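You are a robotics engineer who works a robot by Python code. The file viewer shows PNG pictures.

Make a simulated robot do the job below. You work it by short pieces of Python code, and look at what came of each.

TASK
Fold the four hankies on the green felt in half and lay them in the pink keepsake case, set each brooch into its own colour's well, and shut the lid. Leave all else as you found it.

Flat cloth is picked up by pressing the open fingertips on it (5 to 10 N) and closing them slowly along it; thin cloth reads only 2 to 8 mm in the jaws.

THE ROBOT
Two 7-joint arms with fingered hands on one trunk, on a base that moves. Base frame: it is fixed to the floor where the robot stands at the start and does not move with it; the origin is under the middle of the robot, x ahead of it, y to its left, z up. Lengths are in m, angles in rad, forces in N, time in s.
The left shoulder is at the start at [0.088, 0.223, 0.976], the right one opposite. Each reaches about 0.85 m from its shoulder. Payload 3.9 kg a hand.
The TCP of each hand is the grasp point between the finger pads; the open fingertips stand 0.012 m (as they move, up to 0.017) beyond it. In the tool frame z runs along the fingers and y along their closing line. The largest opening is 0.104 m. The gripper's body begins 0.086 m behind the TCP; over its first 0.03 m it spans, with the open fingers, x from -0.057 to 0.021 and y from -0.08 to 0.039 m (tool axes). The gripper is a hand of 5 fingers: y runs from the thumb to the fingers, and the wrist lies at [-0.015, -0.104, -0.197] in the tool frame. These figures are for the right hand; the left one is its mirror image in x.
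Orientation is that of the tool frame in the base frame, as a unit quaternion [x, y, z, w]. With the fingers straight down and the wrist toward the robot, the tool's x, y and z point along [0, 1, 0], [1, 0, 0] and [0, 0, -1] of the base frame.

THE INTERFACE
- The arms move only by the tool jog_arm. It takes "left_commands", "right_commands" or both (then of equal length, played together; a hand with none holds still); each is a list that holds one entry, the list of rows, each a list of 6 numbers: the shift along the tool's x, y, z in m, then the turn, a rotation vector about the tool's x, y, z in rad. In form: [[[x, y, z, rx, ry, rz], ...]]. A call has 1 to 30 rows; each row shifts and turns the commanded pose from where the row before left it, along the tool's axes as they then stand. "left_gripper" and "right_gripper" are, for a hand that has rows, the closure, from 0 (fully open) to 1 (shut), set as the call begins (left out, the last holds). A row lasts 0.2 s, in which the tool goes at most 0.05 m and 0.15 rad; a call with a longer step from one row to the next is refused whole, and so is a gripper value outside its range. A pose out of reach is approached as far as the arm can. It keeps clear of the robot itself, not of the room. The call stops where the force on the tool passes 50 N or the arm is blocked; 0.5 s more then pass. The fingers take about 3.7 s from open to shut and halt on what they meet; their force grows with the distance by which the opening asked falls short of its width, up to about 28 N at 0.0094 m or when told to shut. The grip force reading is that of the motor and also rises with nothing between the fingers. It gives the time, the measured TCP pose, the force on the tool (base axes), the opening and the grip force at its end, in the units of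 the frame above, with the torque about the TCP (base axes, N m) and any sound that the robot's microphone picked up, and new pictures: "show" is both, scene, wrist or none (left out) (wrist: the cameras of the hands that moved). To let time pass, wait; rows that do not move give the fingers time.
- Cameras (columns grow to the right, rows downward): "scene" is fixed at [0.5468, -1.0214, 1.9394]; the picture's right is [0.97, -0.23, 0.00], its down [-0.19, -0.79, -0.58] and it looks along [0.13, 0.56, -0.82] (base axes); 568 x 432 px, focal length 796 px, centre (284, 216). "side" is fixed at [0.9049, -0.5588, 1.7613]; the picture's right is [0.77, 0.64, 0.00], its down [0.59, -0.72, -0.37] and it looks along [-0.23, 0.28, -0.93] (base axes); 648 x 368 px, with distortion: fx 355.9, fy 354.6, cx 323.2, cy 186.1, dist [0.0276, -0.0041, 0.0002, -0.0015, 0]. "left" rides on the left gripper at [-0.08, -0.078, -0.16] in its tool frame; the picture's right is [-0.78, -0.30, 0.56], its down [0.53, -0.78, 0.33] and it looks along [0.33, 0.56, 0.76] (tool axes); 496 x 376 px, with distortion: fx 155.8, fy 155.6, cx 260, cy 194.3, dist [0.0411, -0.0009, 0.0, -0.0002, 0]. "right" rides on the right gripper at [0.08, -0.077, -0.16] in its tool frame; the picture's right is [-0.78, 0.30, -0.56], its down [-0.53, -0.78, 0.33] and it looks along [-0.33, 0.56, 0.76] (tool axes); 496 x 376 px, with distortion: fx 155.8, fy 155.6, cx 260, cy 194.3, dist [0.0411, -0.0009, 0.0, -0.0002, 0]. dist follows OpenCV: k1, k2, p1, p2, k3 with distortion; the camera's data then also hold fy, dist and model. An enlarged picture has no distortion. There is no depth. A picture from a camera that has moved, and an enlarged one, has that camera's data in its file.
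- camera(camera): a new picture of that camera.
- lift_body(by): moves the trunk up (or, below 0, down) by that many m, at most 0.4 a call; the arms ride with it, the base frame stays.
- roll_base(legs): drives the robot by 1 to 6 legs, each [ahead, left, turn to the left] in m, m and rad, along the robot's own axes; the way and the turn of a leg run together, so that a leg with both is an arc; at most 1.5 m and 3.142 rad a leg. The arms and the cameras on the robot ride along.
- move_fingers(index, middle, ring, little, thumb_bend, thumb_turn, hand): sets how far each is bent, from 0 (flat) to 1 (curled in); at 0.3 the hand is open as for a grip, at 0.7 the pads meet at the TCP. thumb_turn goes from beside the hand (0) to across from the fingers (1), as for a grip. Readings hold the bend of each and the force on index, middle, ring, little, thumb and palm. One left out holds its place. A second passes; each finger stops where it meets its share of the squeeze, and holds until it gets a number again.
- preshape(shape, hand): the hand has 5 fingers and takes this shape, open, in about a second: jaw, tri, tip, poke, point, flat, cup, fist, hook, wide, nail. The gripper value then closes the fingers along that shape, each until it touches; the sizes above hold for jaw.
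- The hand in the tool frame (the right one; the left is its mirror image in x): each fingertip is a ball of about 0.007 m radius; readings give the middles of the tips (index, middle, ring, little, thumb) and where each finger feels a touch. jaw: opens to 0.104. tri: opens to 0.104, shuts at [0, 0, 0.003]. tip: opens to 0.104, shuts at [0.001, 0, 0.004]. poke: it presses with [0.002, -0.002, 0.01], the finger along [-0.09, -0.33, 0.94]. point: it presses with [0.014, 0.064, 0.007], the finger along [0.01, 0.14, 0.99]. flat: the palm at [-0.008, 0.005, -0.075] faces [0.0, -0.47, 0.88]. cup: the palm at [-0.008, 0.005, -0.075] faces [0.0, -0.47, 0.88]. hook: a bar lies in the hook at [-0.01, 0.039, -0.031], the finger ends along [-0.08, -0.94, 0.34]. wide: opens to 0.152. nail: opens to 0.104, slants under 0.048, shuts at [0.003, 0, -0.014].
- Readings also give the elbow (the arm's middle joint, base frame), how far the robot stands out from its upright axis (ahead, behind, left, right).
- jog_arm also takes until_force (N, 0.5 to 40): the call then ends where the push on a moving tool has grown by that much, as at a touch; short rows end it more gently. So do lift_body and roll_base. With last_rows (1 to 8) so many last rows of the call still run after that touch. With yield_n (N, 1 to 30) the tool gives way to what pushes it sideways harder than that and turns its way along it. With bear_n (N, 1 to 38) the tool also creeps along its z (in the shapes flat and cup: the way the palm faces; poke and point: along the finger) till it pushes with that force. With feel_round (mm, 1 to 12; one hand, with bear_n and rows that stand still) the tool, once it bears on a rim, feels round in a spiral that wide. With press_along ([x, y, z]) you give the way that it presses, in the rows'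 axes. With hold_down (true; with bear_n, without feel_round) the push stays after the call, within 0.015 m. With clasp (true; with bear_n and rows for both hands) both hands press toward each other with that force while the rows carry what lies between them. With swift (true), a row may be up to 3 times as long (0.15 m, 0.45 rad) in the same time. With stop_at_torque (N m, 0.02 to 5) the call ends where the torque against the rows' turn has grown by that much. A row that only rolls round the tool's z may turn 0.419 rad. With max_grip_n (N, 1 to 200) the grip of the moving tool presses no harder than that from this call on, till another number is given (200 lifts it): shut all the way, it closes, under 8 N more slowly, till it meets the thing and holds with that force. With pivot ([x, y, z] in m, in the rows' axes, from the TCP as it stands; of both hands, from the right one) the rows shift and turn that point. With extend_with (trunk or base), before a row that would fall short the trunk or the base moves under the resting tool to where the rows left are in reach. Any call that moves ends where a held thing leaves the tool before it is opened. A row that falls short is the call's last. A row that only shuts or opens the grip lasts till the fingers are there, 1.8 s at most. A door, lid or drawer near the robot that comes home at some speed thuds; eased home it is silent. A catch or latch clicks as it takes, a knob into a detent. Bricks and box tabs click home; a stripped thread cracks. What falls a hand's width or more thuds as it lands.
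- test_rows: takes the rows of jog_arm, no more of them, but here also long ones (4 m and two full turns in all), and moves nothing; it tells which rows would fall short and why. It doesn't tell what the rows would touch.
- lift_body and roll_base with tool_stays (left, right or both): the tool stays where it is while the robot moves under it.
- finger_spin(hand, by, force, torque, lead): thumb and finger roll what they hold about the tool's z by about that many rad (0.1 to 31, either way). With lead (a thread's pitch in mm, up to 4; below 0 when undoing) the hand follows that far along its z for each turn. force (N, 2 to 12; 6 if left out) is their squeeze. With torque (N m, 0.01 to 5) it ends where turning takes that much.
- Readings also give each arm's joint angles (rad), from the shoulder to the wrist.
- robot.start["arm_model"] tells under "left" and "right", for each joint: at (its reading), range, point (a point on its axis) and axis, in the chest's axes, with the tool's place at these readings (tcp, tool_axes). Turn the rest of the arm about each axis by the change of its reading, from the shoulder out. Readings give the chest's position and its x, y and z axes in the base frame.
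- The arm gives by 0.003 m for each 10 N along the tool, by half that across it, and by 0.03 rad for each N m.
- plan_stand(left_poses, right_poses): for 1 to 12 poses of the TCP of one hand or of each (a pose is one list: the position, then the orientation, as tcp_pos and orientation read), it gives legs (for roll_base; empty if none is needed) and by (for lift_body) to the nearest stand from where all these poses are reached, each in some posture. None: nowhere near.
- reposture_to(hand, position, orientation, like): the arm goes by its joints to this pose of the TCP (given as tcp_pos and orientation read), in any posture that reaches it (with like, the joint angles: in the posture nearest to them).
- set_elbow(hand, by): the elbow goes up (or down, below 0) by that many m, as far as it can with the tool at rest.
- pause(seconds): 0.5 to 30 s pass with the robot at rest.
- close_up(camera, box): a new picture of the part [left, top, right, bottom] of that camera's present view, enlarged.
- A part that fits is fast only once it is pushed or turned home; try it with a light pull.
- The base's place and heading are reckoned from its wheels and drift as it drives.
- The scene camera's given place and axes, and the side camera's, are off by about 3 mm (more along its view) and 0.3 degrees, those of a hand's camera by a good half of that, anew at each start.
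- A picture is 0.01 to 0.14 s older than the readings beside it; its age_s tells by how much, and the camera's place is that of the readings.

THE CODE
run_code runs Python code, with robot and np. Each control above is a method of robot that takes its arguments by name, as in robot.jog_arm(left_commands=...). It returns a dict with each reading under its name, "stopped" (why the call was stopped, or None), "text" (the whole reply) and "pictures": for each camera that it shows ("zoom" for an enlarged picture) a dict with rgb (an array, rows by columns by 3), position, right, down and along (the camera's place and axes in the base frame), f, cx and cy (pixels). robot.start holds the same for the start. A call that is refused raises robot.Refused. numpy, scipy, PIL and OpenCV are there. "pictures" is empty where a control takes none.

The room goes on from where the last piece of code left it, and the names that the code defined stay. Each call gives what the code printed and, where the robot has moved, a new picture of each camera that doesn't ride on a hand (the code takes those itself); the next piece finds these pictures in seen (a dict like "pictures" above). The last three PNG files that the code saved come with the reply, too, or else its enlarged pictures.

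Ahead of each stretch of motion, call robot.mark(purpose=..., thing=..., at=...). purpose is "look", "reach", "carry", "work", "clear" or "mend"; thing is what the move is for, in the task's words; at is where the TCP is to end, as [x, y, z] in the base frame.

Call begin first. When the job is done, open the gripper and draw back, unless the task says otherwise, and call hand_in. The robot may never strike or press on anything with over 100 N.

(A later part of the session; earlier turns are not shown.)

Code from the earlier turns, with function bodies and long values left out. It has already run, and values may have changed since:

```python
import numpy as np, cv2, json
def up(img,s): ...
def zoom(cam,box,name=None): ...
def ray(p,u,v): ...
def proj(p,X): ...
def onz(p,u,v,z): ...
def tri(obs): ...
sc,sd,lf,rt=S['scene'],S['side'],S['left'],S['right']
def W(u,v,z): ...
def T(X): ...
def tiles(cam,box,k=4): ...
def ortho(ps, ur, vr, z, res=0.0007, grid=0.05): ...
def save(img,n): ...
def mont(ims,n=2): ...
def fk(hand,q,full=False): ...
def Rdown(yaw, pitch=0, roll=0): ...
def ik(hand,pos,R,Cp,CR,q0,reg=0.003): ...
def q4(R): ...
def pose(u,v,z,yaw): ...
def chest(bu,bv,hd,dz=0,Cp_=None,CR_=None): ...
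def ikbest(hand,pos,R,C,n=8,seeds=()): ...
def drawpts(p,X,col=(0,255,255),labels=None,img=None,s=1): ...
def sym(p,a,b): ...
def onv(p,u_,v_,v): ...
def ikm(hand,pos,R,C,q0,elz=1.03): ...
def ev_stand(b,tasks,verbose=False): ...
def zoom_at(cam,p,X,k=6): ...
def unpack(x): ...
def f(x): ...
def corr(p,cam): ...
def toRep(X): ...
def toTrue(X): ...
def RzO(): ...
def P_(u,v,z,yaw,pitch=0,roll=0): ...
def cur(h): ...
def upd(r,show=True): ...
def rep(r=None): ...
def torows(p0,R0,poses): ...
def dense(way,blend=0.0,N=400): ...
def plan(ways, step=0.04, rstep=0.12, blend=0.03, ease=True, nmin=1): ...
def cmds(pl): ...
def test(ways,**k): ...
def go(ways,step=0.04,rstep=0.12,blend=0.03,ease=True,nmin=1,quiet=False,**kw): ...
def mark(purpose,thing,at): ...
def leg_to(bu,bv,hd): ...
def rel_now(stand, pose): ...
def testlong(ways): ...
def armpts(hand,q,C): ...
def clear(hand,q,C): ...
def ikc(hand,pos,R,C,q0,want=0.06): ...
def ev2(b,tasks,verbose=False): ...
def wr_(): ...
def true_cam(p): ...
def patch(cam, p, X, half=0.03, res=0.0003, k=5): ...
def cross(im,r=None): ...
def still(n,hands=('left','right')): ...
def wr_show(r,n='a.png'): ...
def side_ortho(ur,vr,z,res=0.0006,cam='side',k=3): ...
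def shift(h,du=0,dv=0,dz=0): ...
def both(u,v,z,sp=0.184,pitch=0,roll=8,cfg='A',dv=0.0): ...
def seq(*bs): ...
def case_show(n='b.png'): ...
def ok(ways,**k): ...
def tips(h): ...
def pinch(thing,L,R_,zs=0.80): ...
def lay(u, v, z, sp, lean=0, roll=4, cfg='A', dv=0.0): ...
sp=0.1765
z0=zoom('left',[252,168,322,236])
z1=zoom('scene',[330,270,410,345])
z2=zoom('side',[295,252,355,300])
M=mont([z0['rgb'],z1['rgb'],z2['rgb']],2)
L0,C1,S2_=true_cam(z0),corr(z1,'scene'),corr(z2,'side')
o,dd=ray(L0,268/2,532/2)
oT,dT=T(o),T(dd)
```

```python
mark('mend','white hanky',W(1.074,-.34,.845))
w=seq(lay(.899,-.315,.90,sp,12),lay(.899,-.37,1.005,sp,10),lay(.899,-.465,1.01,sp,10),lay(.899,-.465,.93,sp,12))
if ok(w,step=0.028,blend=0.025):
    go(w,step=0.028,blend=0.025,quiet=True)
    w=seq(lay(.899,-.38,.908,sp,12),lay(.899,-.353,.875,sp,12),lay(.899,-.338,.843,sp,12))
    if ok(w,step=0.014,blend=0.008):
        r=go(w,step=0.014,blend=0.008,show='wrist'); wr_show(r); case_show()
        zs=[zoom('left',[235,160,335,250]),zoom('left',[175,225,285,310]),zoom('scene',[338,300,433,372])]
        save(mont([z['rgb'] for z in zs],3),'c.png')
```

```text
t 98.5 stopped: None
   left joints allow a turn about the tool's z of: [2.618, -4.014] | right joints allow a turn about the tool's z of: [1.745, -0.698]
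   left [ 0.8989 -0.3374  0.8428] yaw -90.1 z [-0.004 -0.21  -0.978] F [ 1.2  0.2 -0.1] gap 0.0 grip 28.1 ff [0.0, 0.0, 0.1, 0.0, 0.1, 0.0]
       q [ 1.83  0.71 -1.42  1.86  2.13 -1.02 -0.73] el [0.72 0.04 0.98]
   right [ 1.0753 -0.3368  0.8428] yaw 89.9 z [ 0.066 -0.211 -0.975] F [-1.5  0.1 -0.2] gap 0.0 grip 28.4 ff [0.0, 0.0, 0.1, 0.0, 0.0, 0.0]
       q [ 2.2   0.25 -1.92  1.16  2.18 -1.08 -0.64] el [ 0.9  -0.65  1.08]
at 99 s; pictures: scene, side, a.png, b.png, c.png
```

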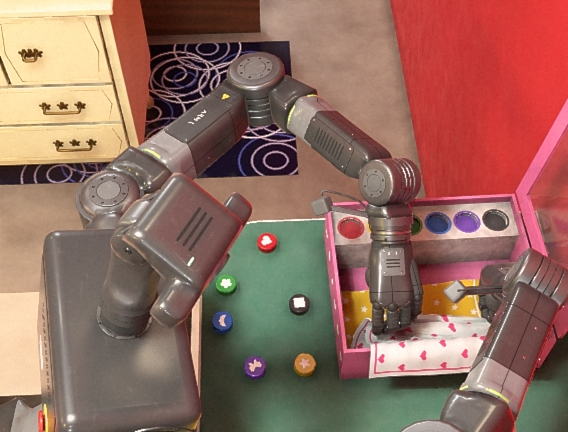

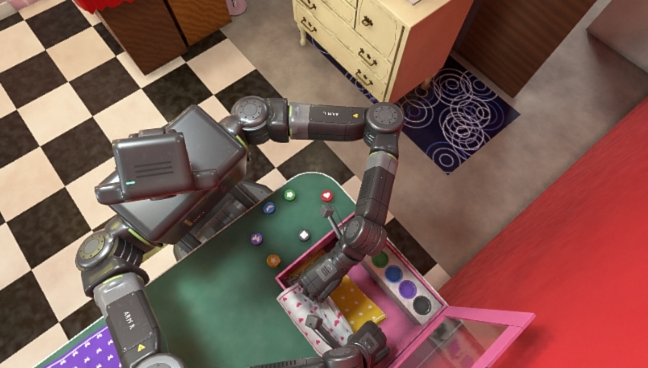

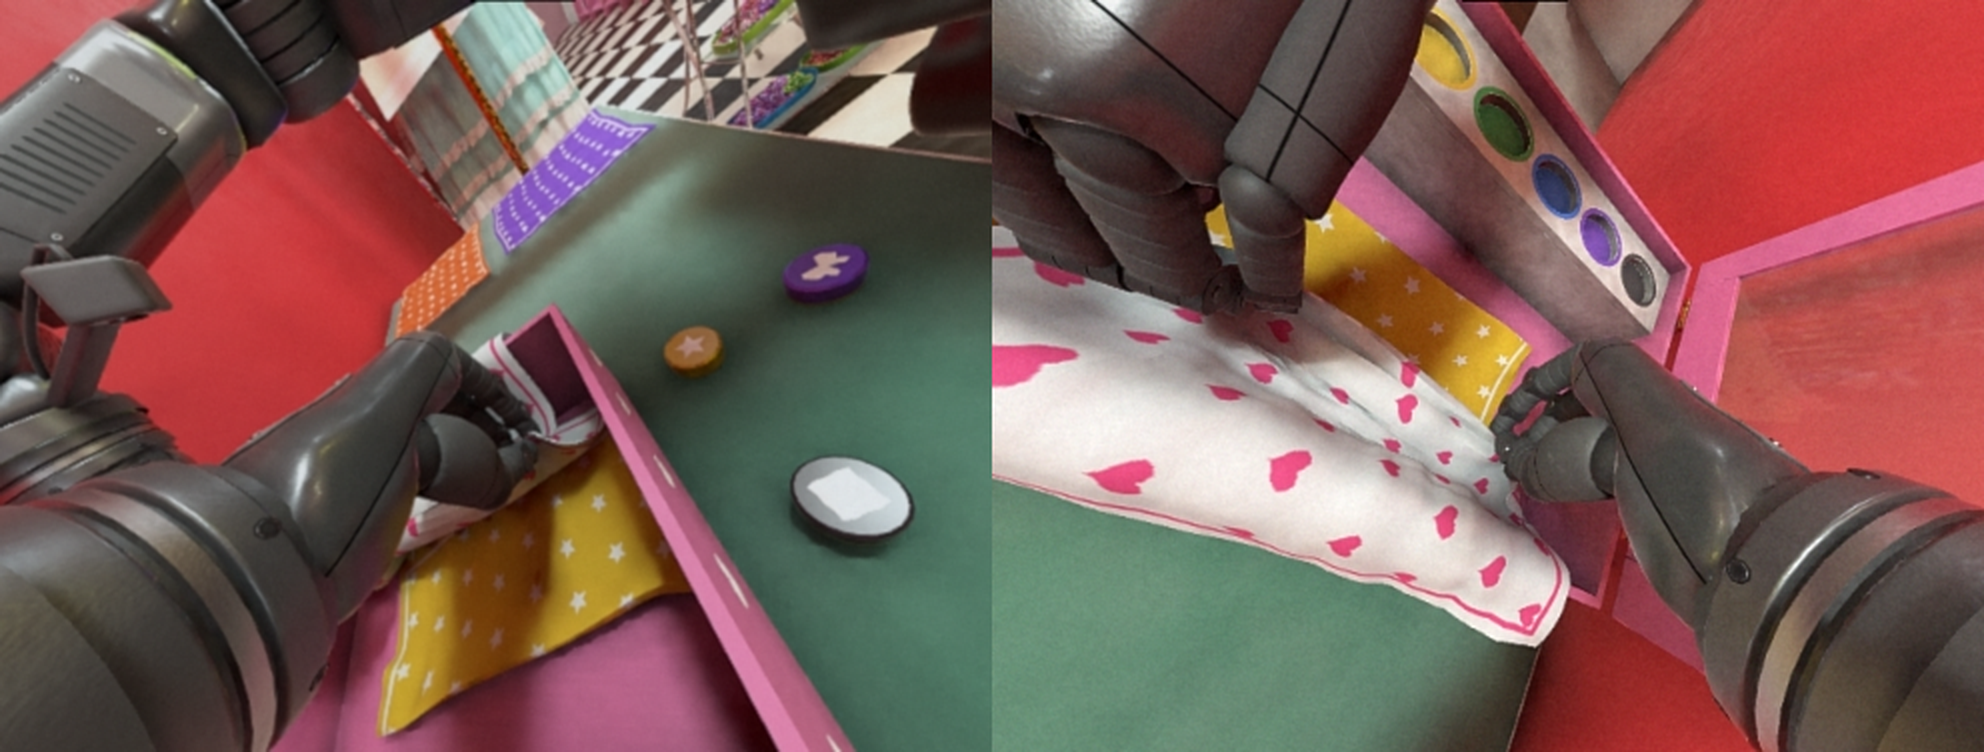

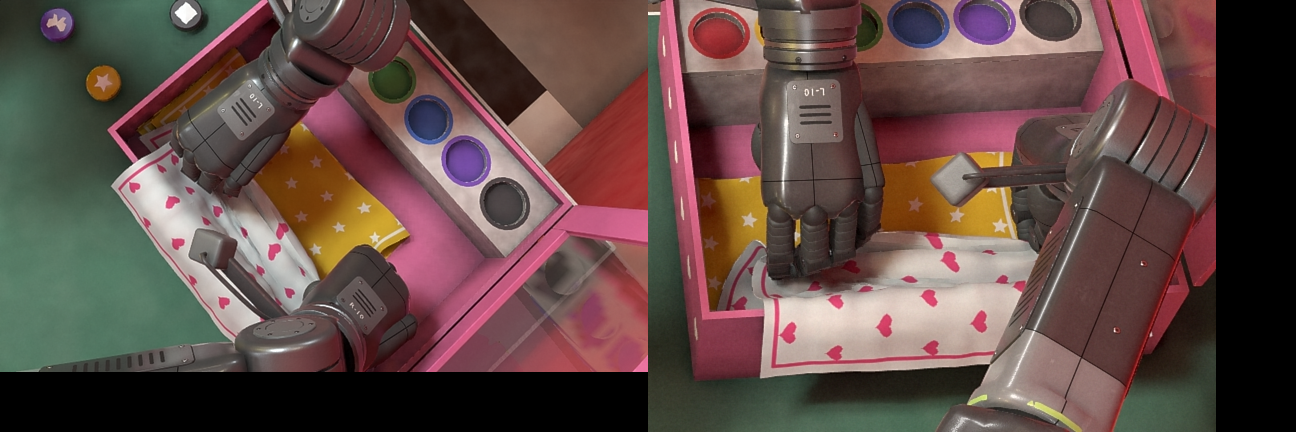

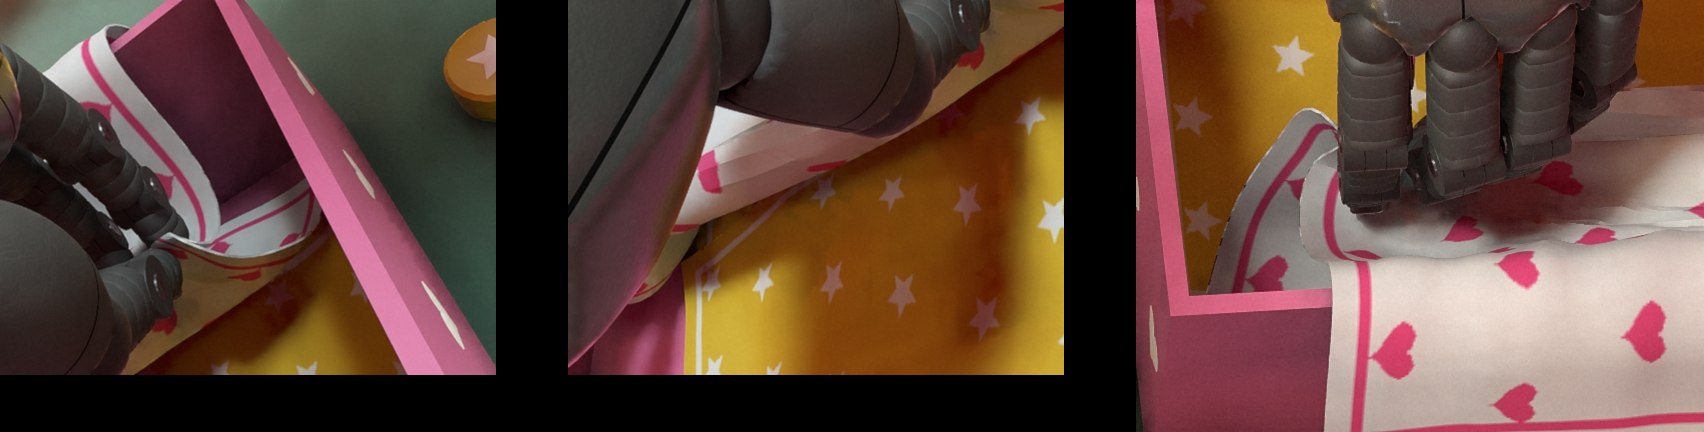

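```python
mark('carry','white hanky',W(1.075,-.266,.83))
def lay2(u,v,z,sp,ln,lf,roll=4,cfg='A',dv=0.0):
    a=lay(u,v,z,sp,ln,roll,cfg,dv); b=lay(u,v,z,sp,lf,roll,cfg,dv)
    return {'left':a['left'],'right':b['right']} if cfg=='A' else {'right':a['right'],'left':b['left']}
w=seq(lay2(.899,-.31,.83,sp,20,15),lay2(.899,-.267,.829,sp,22,14))
if ok(w,step=0.011,rstep=0.06,blend=0.01):
    r=go(w,step=0.011,rstep=0.06,blend=0.01,show='wrist'); wr_show(r); case_show()
    zs=[zoom('left',[235,160,335,250]),zoom('left',[175,225,285,310]),zoom('scene',[338,280,433,352])]
    save(mont([z['rgb'] for z in zs],3),'c.png')
```

```text
t 101.5 stopped: None
   left joints allow a turn about the tool's z of: [2.443, -4.189] | right joints allow a turn about the tool's z of: [1.222, -0.349]
   left [ 0.8988 -0.2668  0.829 ] yaw -89.9 z [ 0.008 -0.374 -0.927] F [ 1.6 -0.2  0.2] gap 0.0 grip 27.8 ff [0.0, 0.1, 0.0, 0.0, 0.0, 0.1]
       q [ 1.65  0.91 -1.31  1.82  2.32 -1.07 -1.05] el [0.67 0.08 0.94]
   right [ 1.0758 -0.2667  0.8287] yaw 89.9 z [ 0.07  -0.248 -0.966] F [-1.6 -0.1 -0.2] gap 0.0 grip 27.7 ff [0.0, 0.1, 0.0, 0.1, 0.0, 0.0]
       q [ 2.14  0.   -1.93  0.89  2.19 -1.13 -0.64] el [ 0.9  -0.57  1.06]
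at 102 s; pictures: scene, side, a.png, b.png, c.png
```

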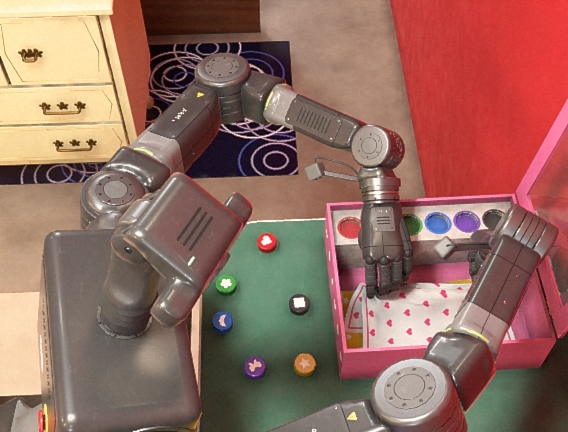

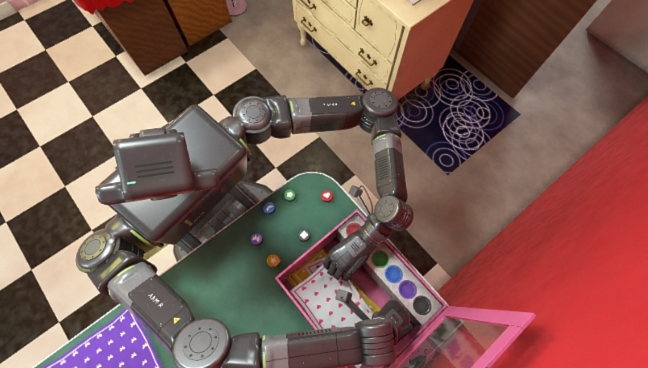

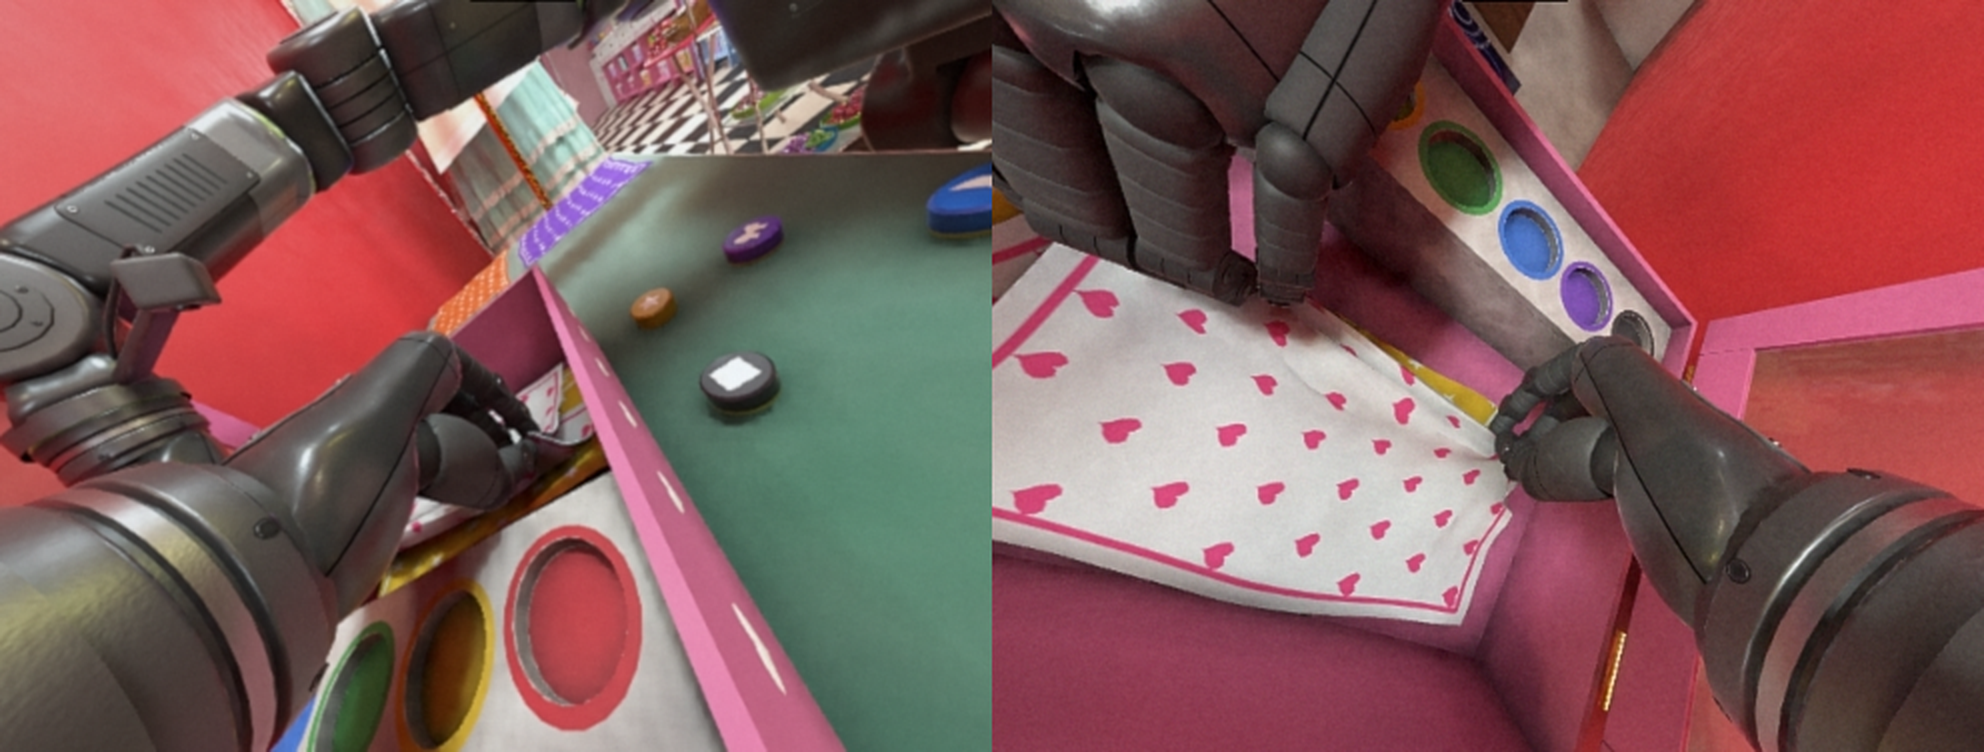

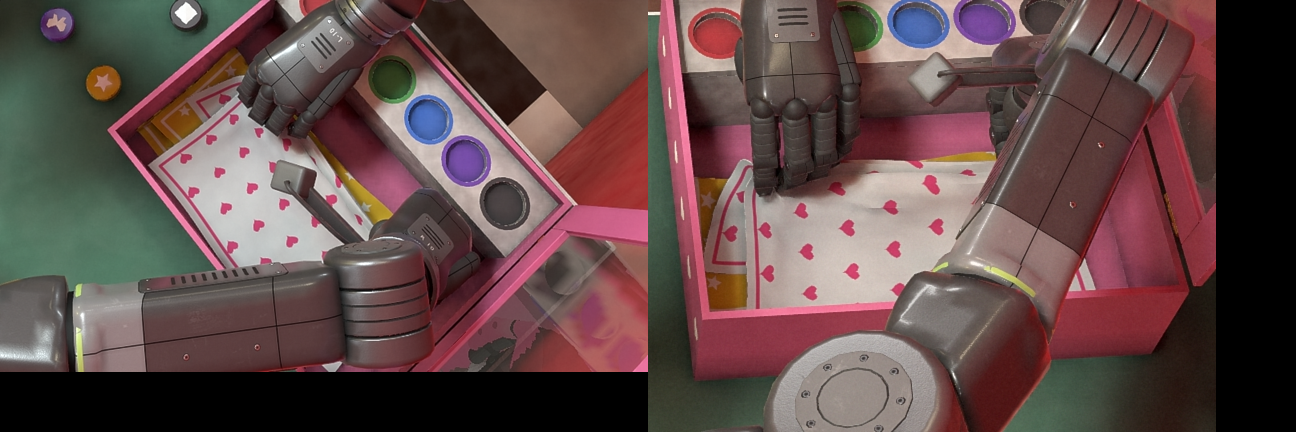

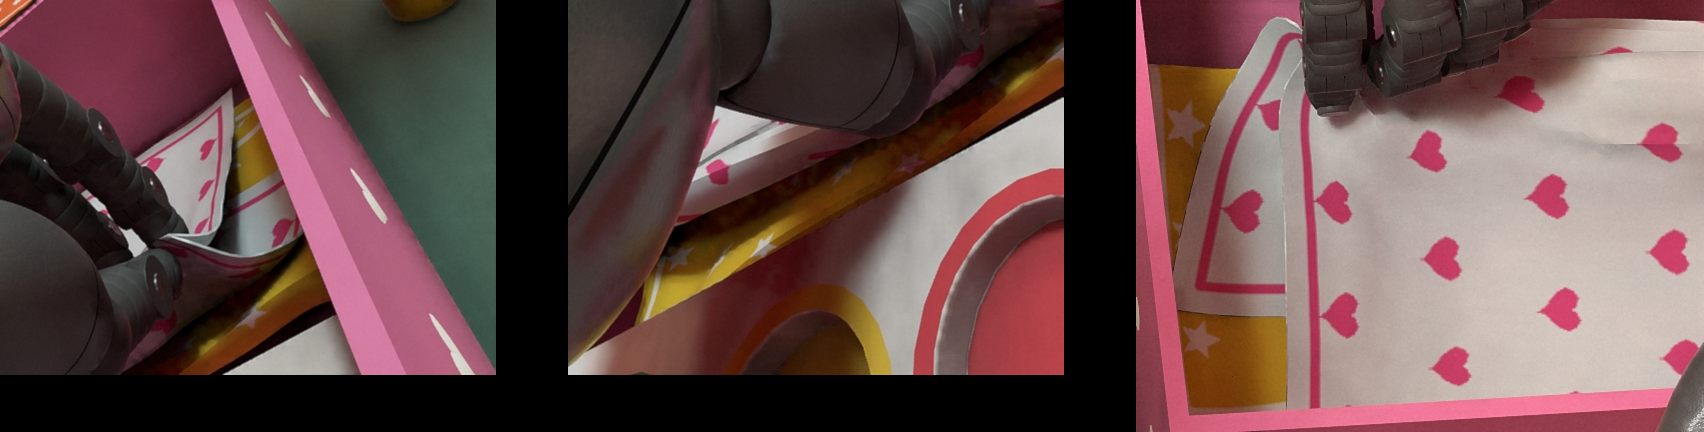

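```python
mark('clear','white hanky',W(1.075,-.266,.90))
r=upd(robot.jog_arm(**still(3),left_gripper=0.77,right_gripper=0.77,show='wrist'))
wr_show(r); case_show()
zs=[zoom('left',[235,160,335,250]),zoom('right',[190,150,300,270]),zoom('scene',[338,270,433,342])]
save(mont([z['rgb'] for z in zs],3),'c.png')
```

```text
t 103.9 stopped: None
   left joints allow a turn about the tool's z of: [2.443, -4.189] | right joints allow a turn about the tool's z of: [1.222, -0.349]
   left [ 0.8992 -0.2687  0.8296] yaw -89.9 z [ 0.006 -0.374 -0.927] F [ 0.   0.  -0.3] gap 0.0238 grip 0.0 ff [0.0, 0.0, 0.0, 0.0, 0.1, 0.0]
       q [ 1.65  0.91 -1.31  1.82  2.32 -1.06 -1.05] el [0.67 0.08 0.94]
   right [ 1.0766 -0.269   0.8293] yaw 89.9 z [ 0.07  -0.248 -0.966] F [ 0.3  0.1 -0.2] gap 0.023 grip 0.0 ff [0.0, 0.0, 0.0, 0.0, 0.0, 0.1]
       q [ 2.14  0.01 -1.93  0.89  2.19 -1.13 -0.64] el [ 0.9  -0.57  1.06]
at 104 s; pictures: scene, side, a.png, b.png, c.png
```

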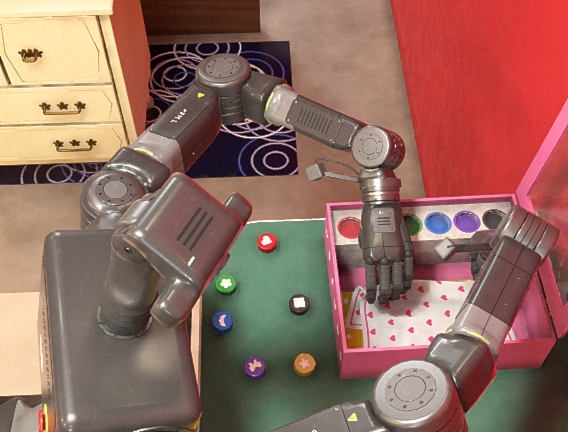

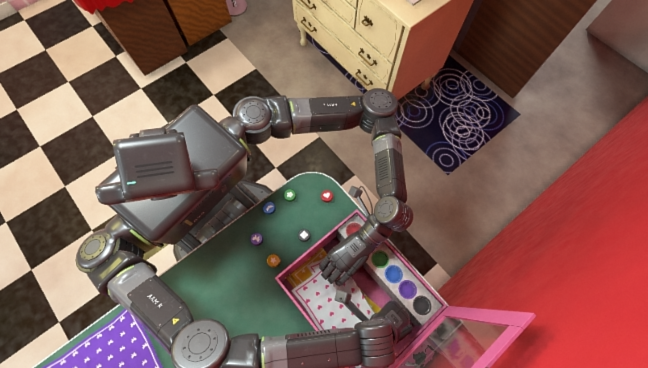

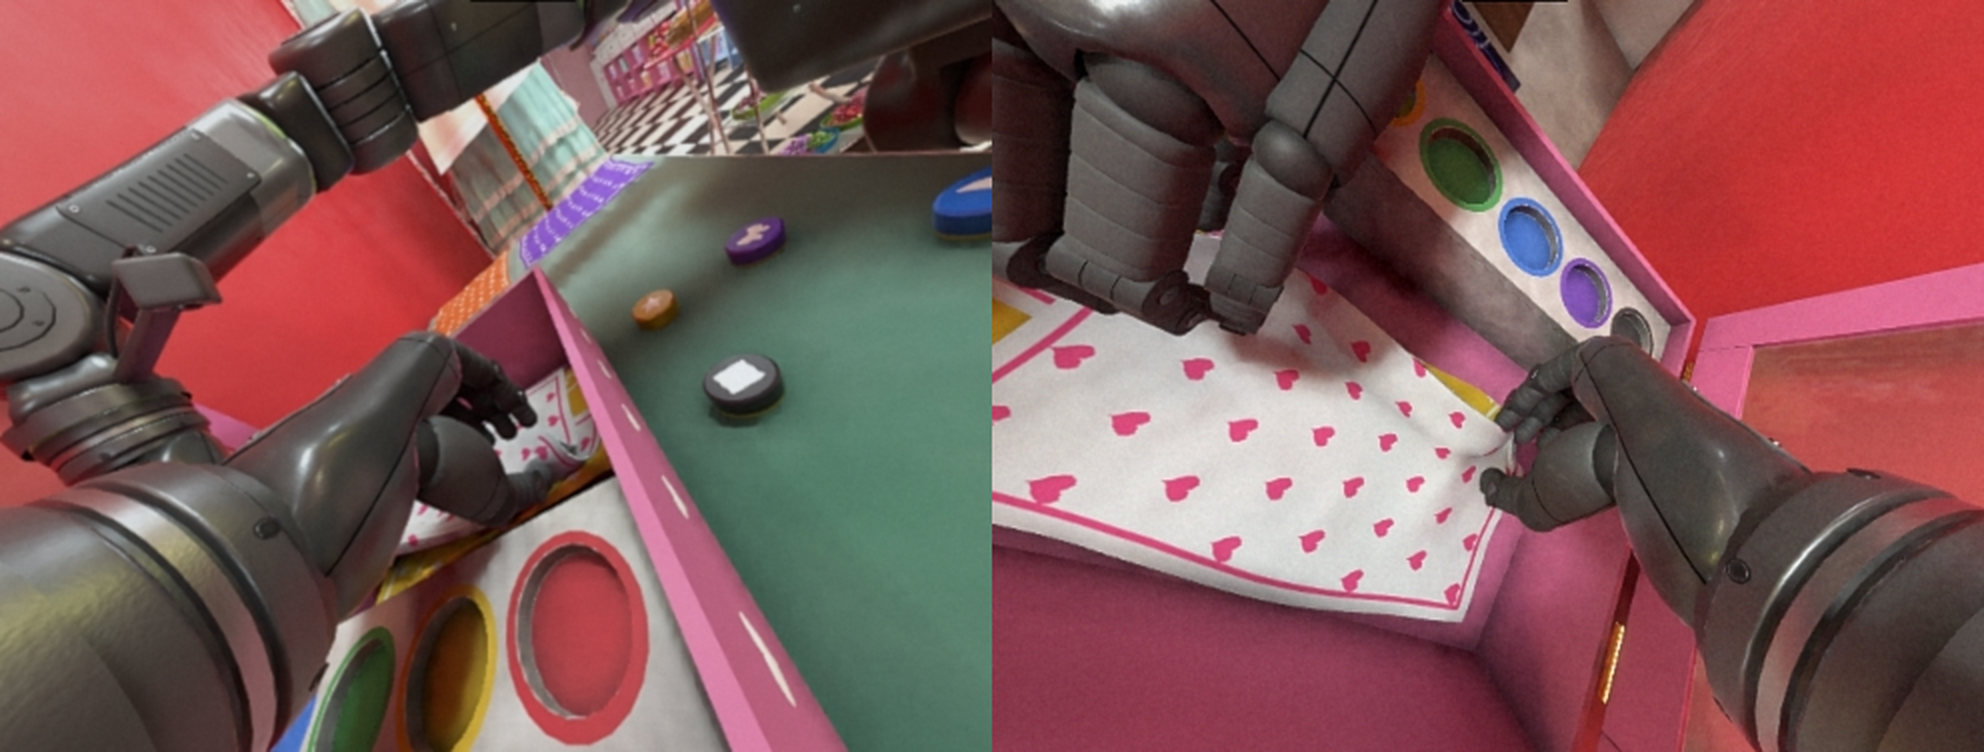

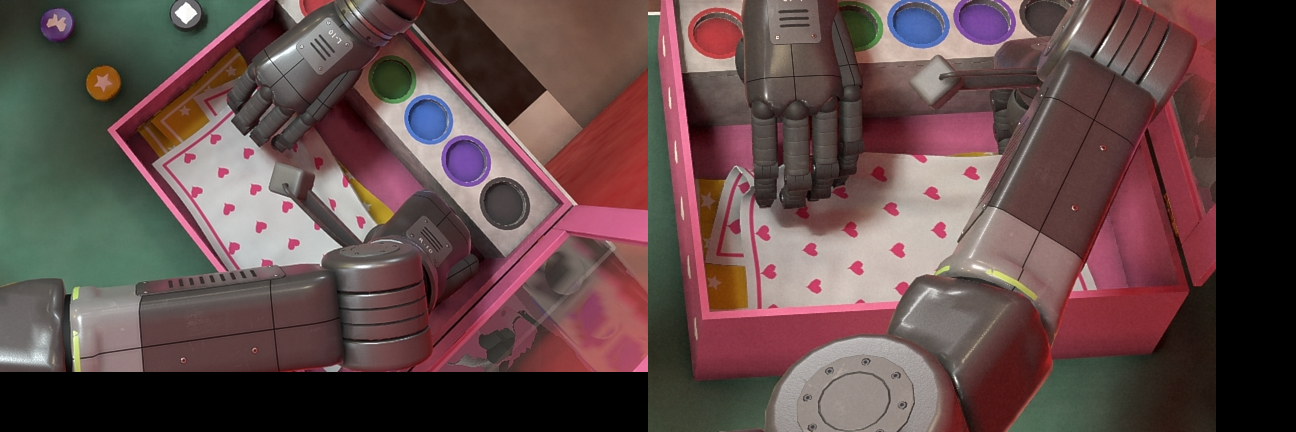

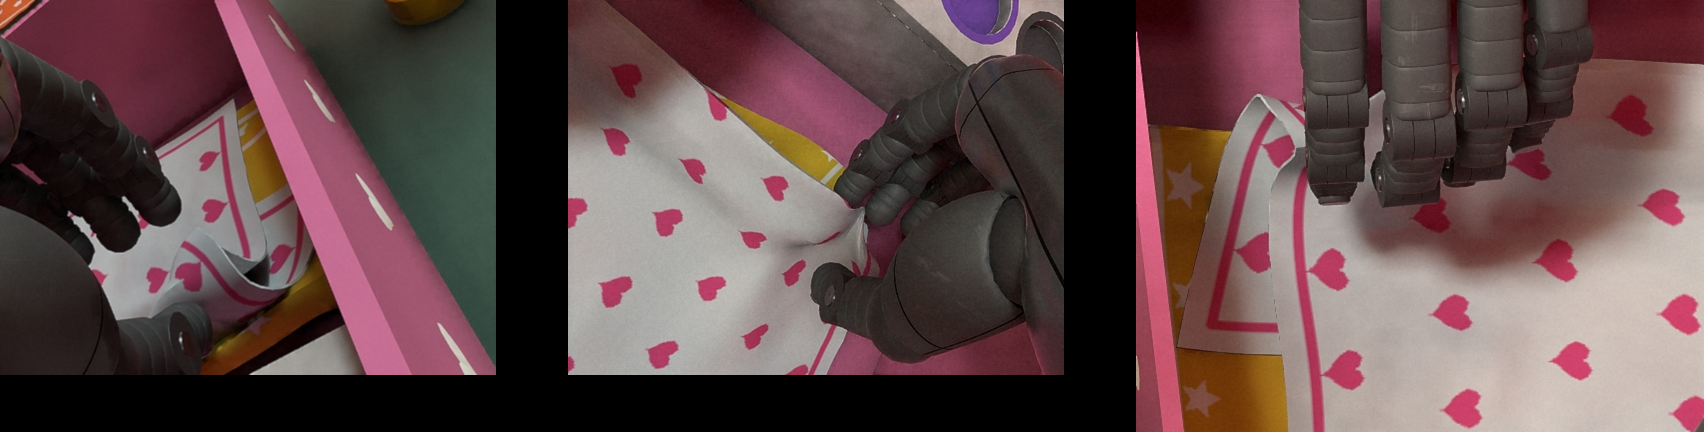

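```python
w=seq(lay2(.899,-.262,.87,sp,18,12),lay2(.899,-.28,.93,sp,8,6),lay2(.92,-.50,.95,sp,0,0))
mark('clear','white hanky',W(1.096,-.50,.95))
if ok(w,step=0.03,blend=0.015):
    r=go(w,step=0.03,blend=0.015,show='wrist'); wr_show(r)
    def case_ortho(z=0.795,n='c.png'): save(np.hstack([side_ortho((0.82,1.16),(-0.42,-0.18),z,0.0004,'side',5),side_ortho((0.82,1.16),(-0.42,-0.18),z,0.0004,'scene',4)]),n)
    case_ortho()
```

```text
t 107.5 stopped: None
   left joints allow a turn about the tool's z of: [1.222, -1.745] | right joints allow a turn about the tool's z of: [1.92, -0.873]
   left [ 0.9202 -0.5003  0.9497] yaw -90.0 z [-0.006 -0.001 -1.   ] F [-0.2  0.5  0. ] gap 0.0238 grip 0.2 ff [0.1, 0.0, 0.0, 0.0, 0.0, 0.0]
       q [ 2.17  0.12 -1.45  1.44  2.13 -1.17 -0.41] el [ 0.8  -0.13  1.08]
   right [ 1.0963 -0.5017  0.9477] yaw 89.9 z [ 0.072  0.007 -0.997] F [ 0.3  0.1 -0.1] gap 0.023 grip 0.2 ff [0.0, 0.1, 0.1, 0.1, 0.0, 0.0]
       q [ 2.29  0.7  -1.78  1.26  2.31 -1.27 -0.89] el [ 0.86 -0.79  1.09]
at 107 s; pictures: scene, side, a.png, c.png
```

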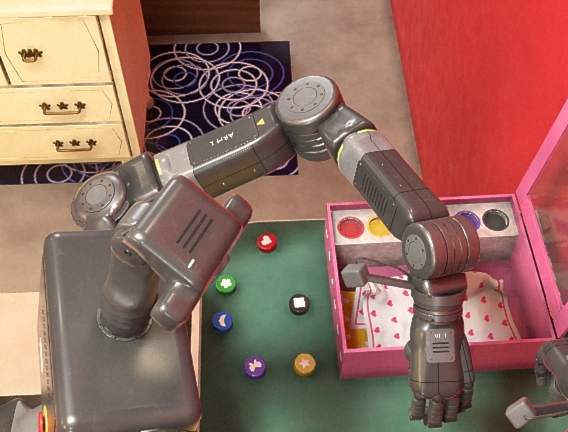

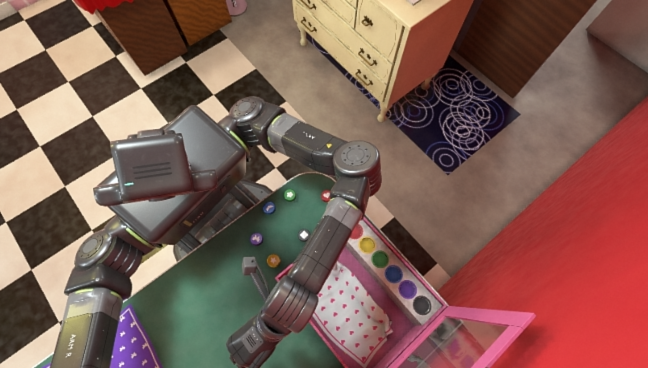

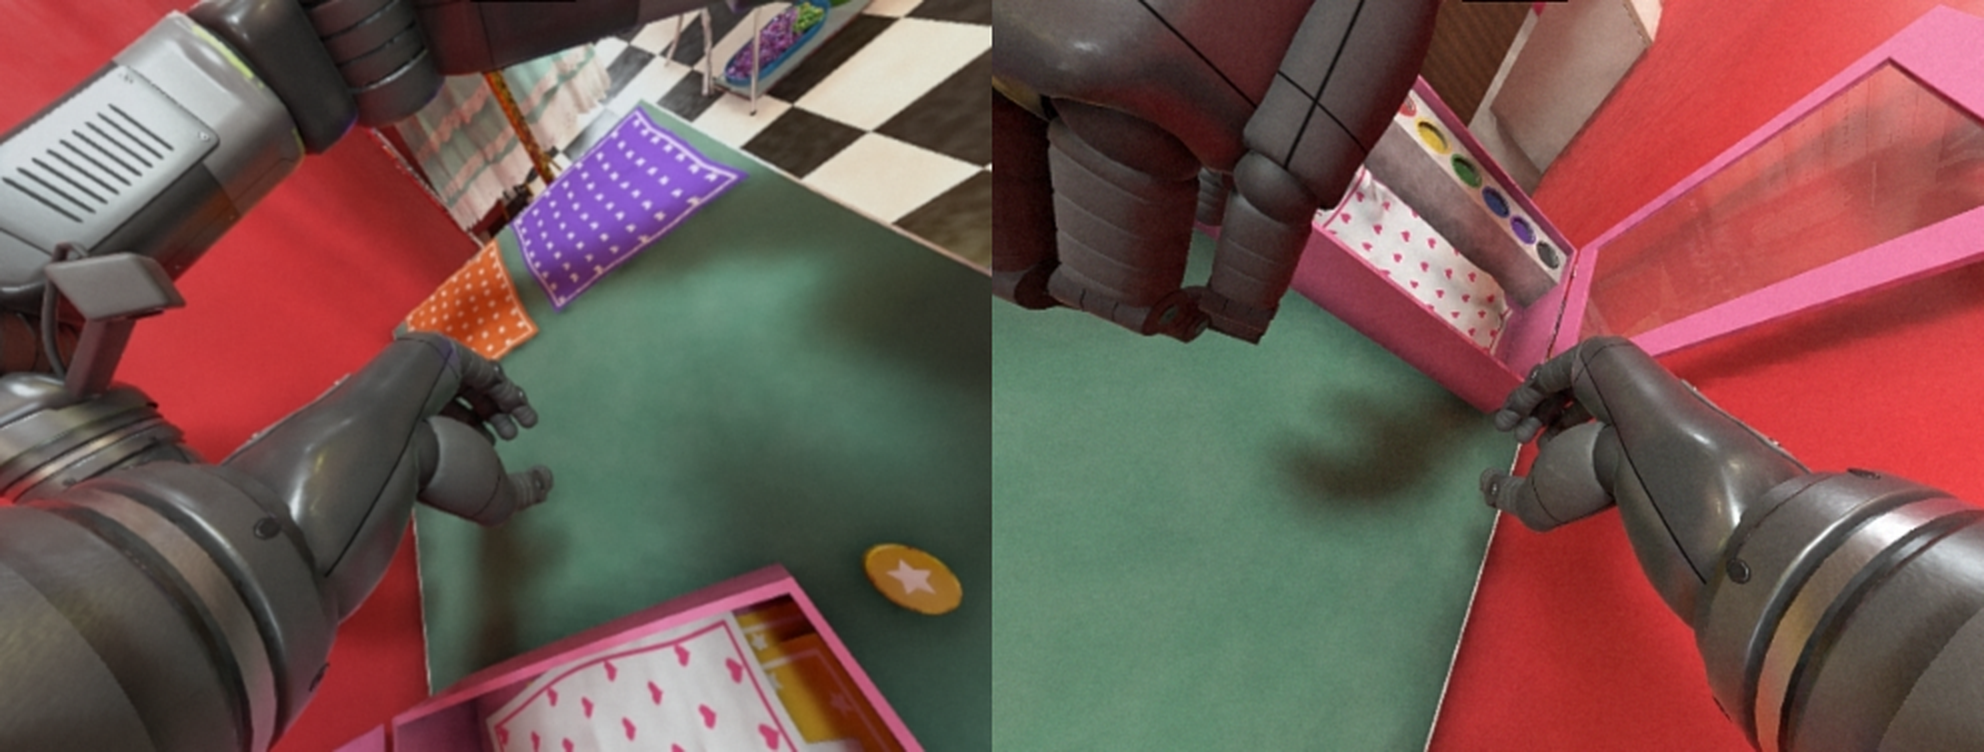

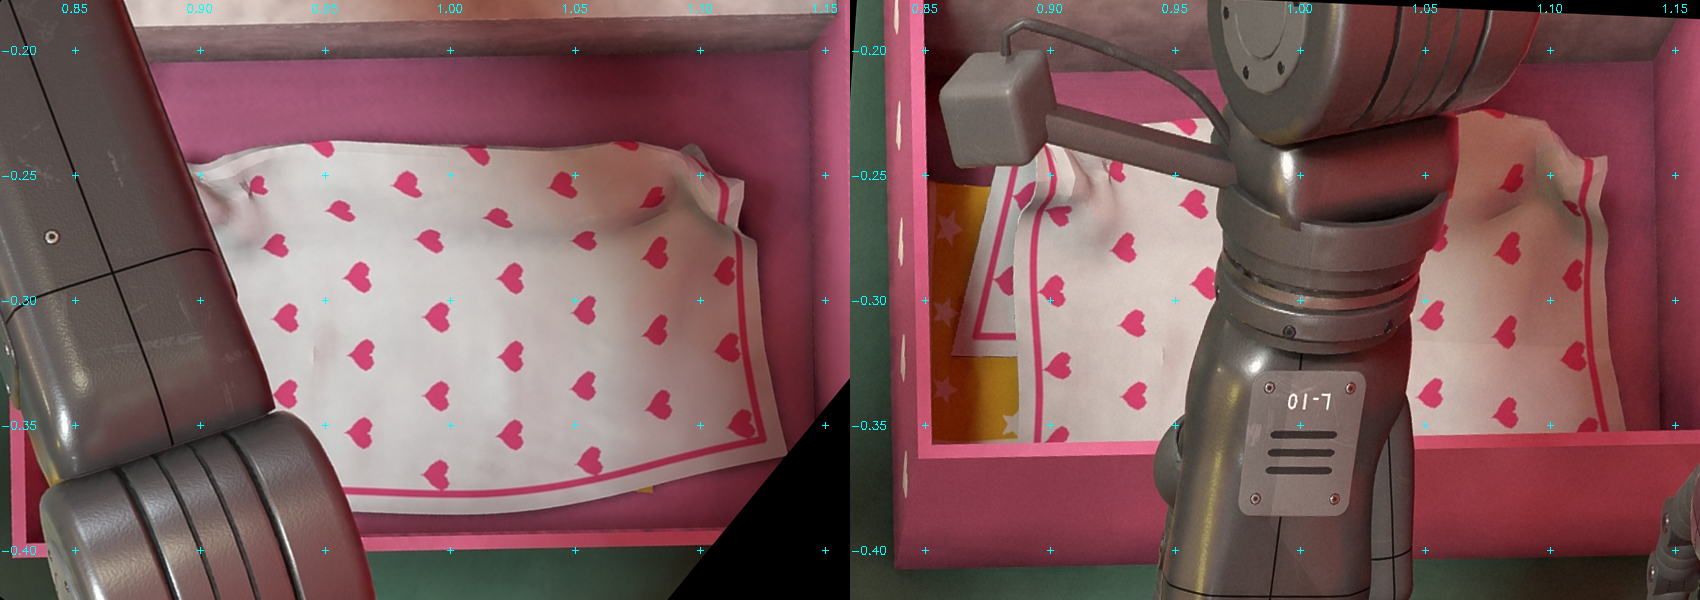

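```python
zr=true_cam(zoom('right',[160,75,275,175])); zsd=corr(zoom('side',[315,258,400,365]),'side')
def hearts(p,zrange=None):
    im=p['rgb'].astype(int); hsv=cv2.cvtColor(p['rgb'],cv2.COLOR_RGB2HSV)
    return hsv
ims=[ortho([p],(0.86,1.14),(-0.35,-0.20),0.80,0.0003) for p in (zr,)]+[side_ortho((0.86,1.14),(-0.35,-0.20),0.80,0.0003,'side',5),side_ortho((0.86,1.14),(-0.35,-0.20),0.80,0.0003,'scene',5)]
save(mont(ims+[zr['rgb']],2),'a.png'); print(T(zr['position']),T(zsd['position']),T(sc['position']))
```

```text
[ 1.0057 -0.5812  1.1023] [ 0.9949 -0.38    1.7611] [ 0.7285 -0.9008  1.9394]
at 107 s; pictures: a.png
```

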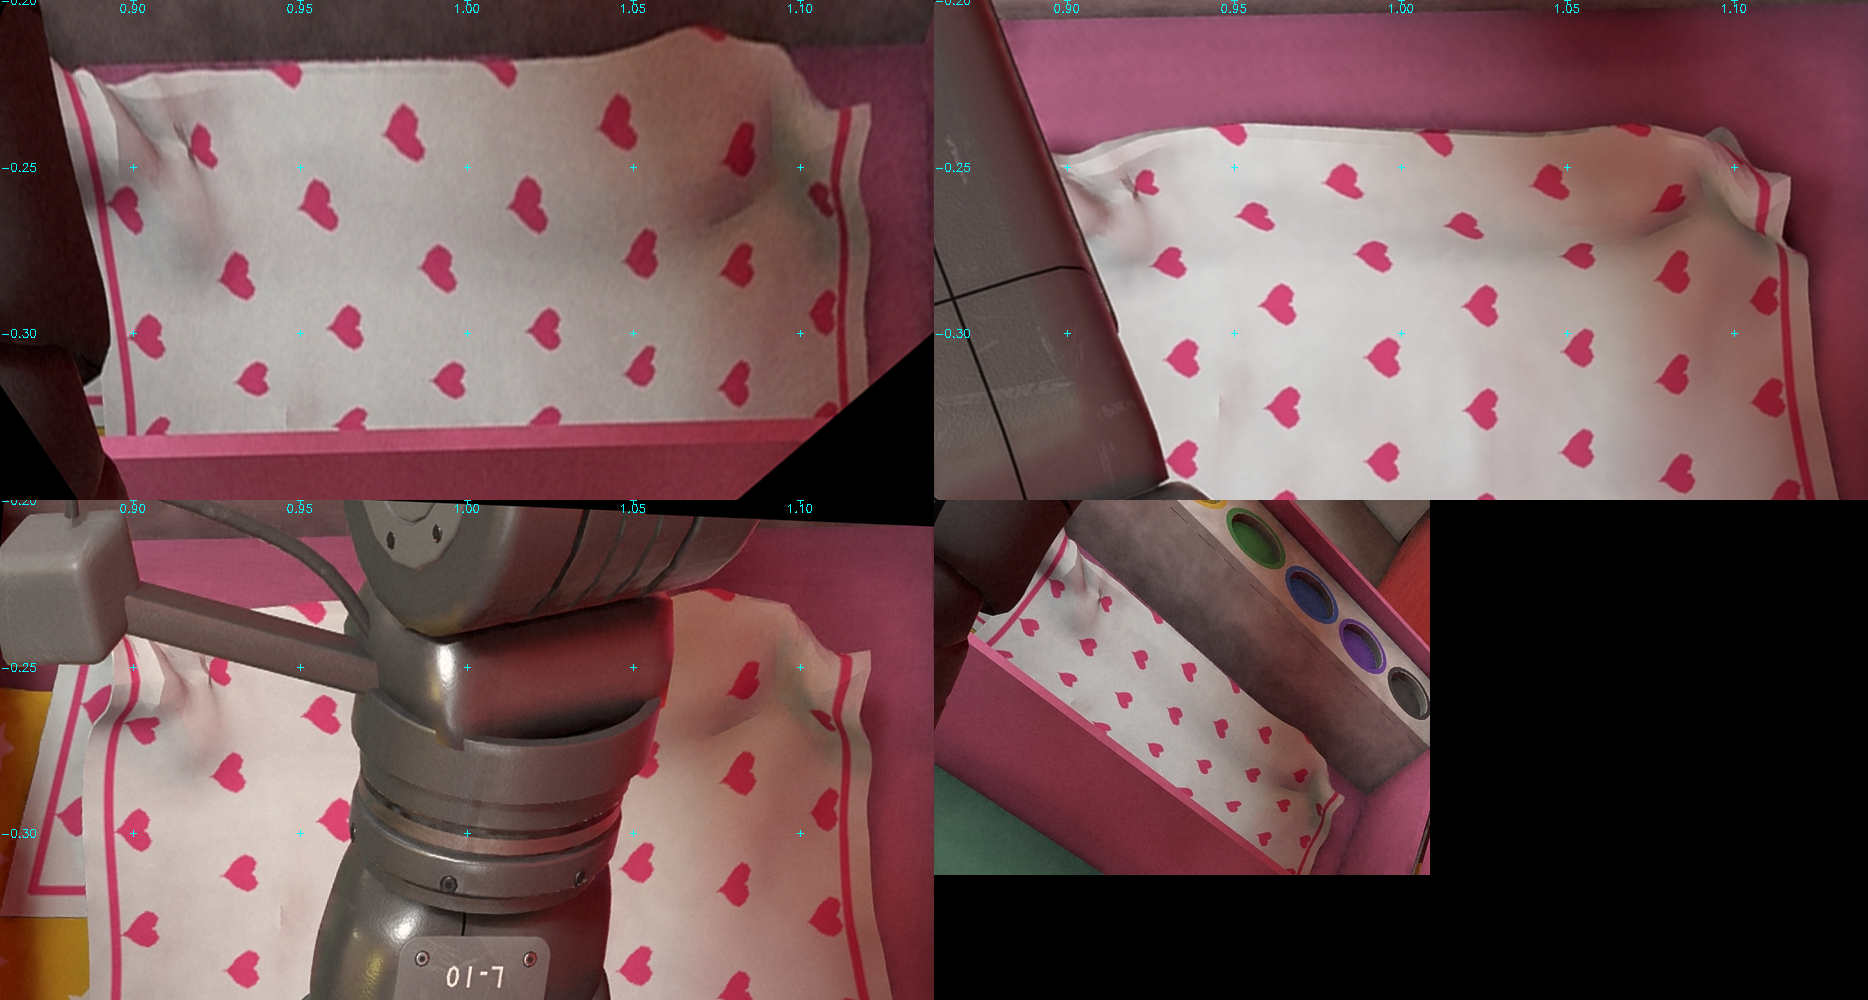

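```python
mark('mend','white hanky',W(.998,-.351,.802))
upd(robot.move_fingers(hand='left',index=0.7,middle=0.7,ring=0.7,little=0.7,thumb_bend=0.25,thumb_turn=0.1),False)
w={'left':[P_(.96,-.38,.935,-90,-6),P_(.998,-.345,.91,-90,-10),P_(.998,-.350,.84,-90,-12),P_(.998,-.351,.807,-90,-12)]}
if ok(w,step=0.03,blend=0.015):
    go(w,step=0.03,blend=0.015,quiet=True)
    r=go({'left':[shift('left',dz=-0.012)]},step=0.0015,ease=False,until_force=0.8); print(tips('left'))
    pl_,pr_=wr_(); up(np.hstack([pl_['rgb'],pr_['rgb']]),2).save('a.png'); case_ortho()
```

```text
t 113.6 stopped: stopped in row 8 (left hand): the force on the tool changed by as much as was asked; the commanded pose now lies on the row's line, as far along as the tool got
   left joints allow a turn about the tool's z of: [2.094, -4.189] | stopped in row 8 (left hand): the force on the tool changed by as much as was asked; the commanded pose now lies on the row's line, as far along as the tool got
   left [ 0.9984 -0.35    0.7974] yaw -90.1 z [ 0.001 -0.204 -0.979] F [-0.2 -0.   0.1] gap 0.1162 grip 0.1 ff [0.0, 0.0, 0.0, 0.0, 0.0, 0.0]
       q [ 1.74  0.47 -1.42  1.41  2.13 -1.1  -0.97] el [ 0.77 -0.02  0.95]
   right [ 1.0966 -0.5009  0.9475] yaw 89.9 z [ 0.072  0.007 -0.997] F [ 0.1  0.  -0.3] gap 0.023 grip 0.2 ff [0.0, 0.1, 0.0, 0.0, 0.0, 0.1]
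       q [ 2.29  0.7  -1.78  1.26  2.31 -1.27 -0.88] el [ 0.86 -0.79  1.08]
[[ 0.9926 -0.3575  0.7949]
 [ 1.0089 -0.3578  0.7947]
 [ 1.0264 -0.3584  0.7987]
 [ 1.0393 -0.3577  0.8125]
 [ 0.8934 -0.2975  0.8554]]
at 114 s; pictures: scene, side, a.png, c.png
```

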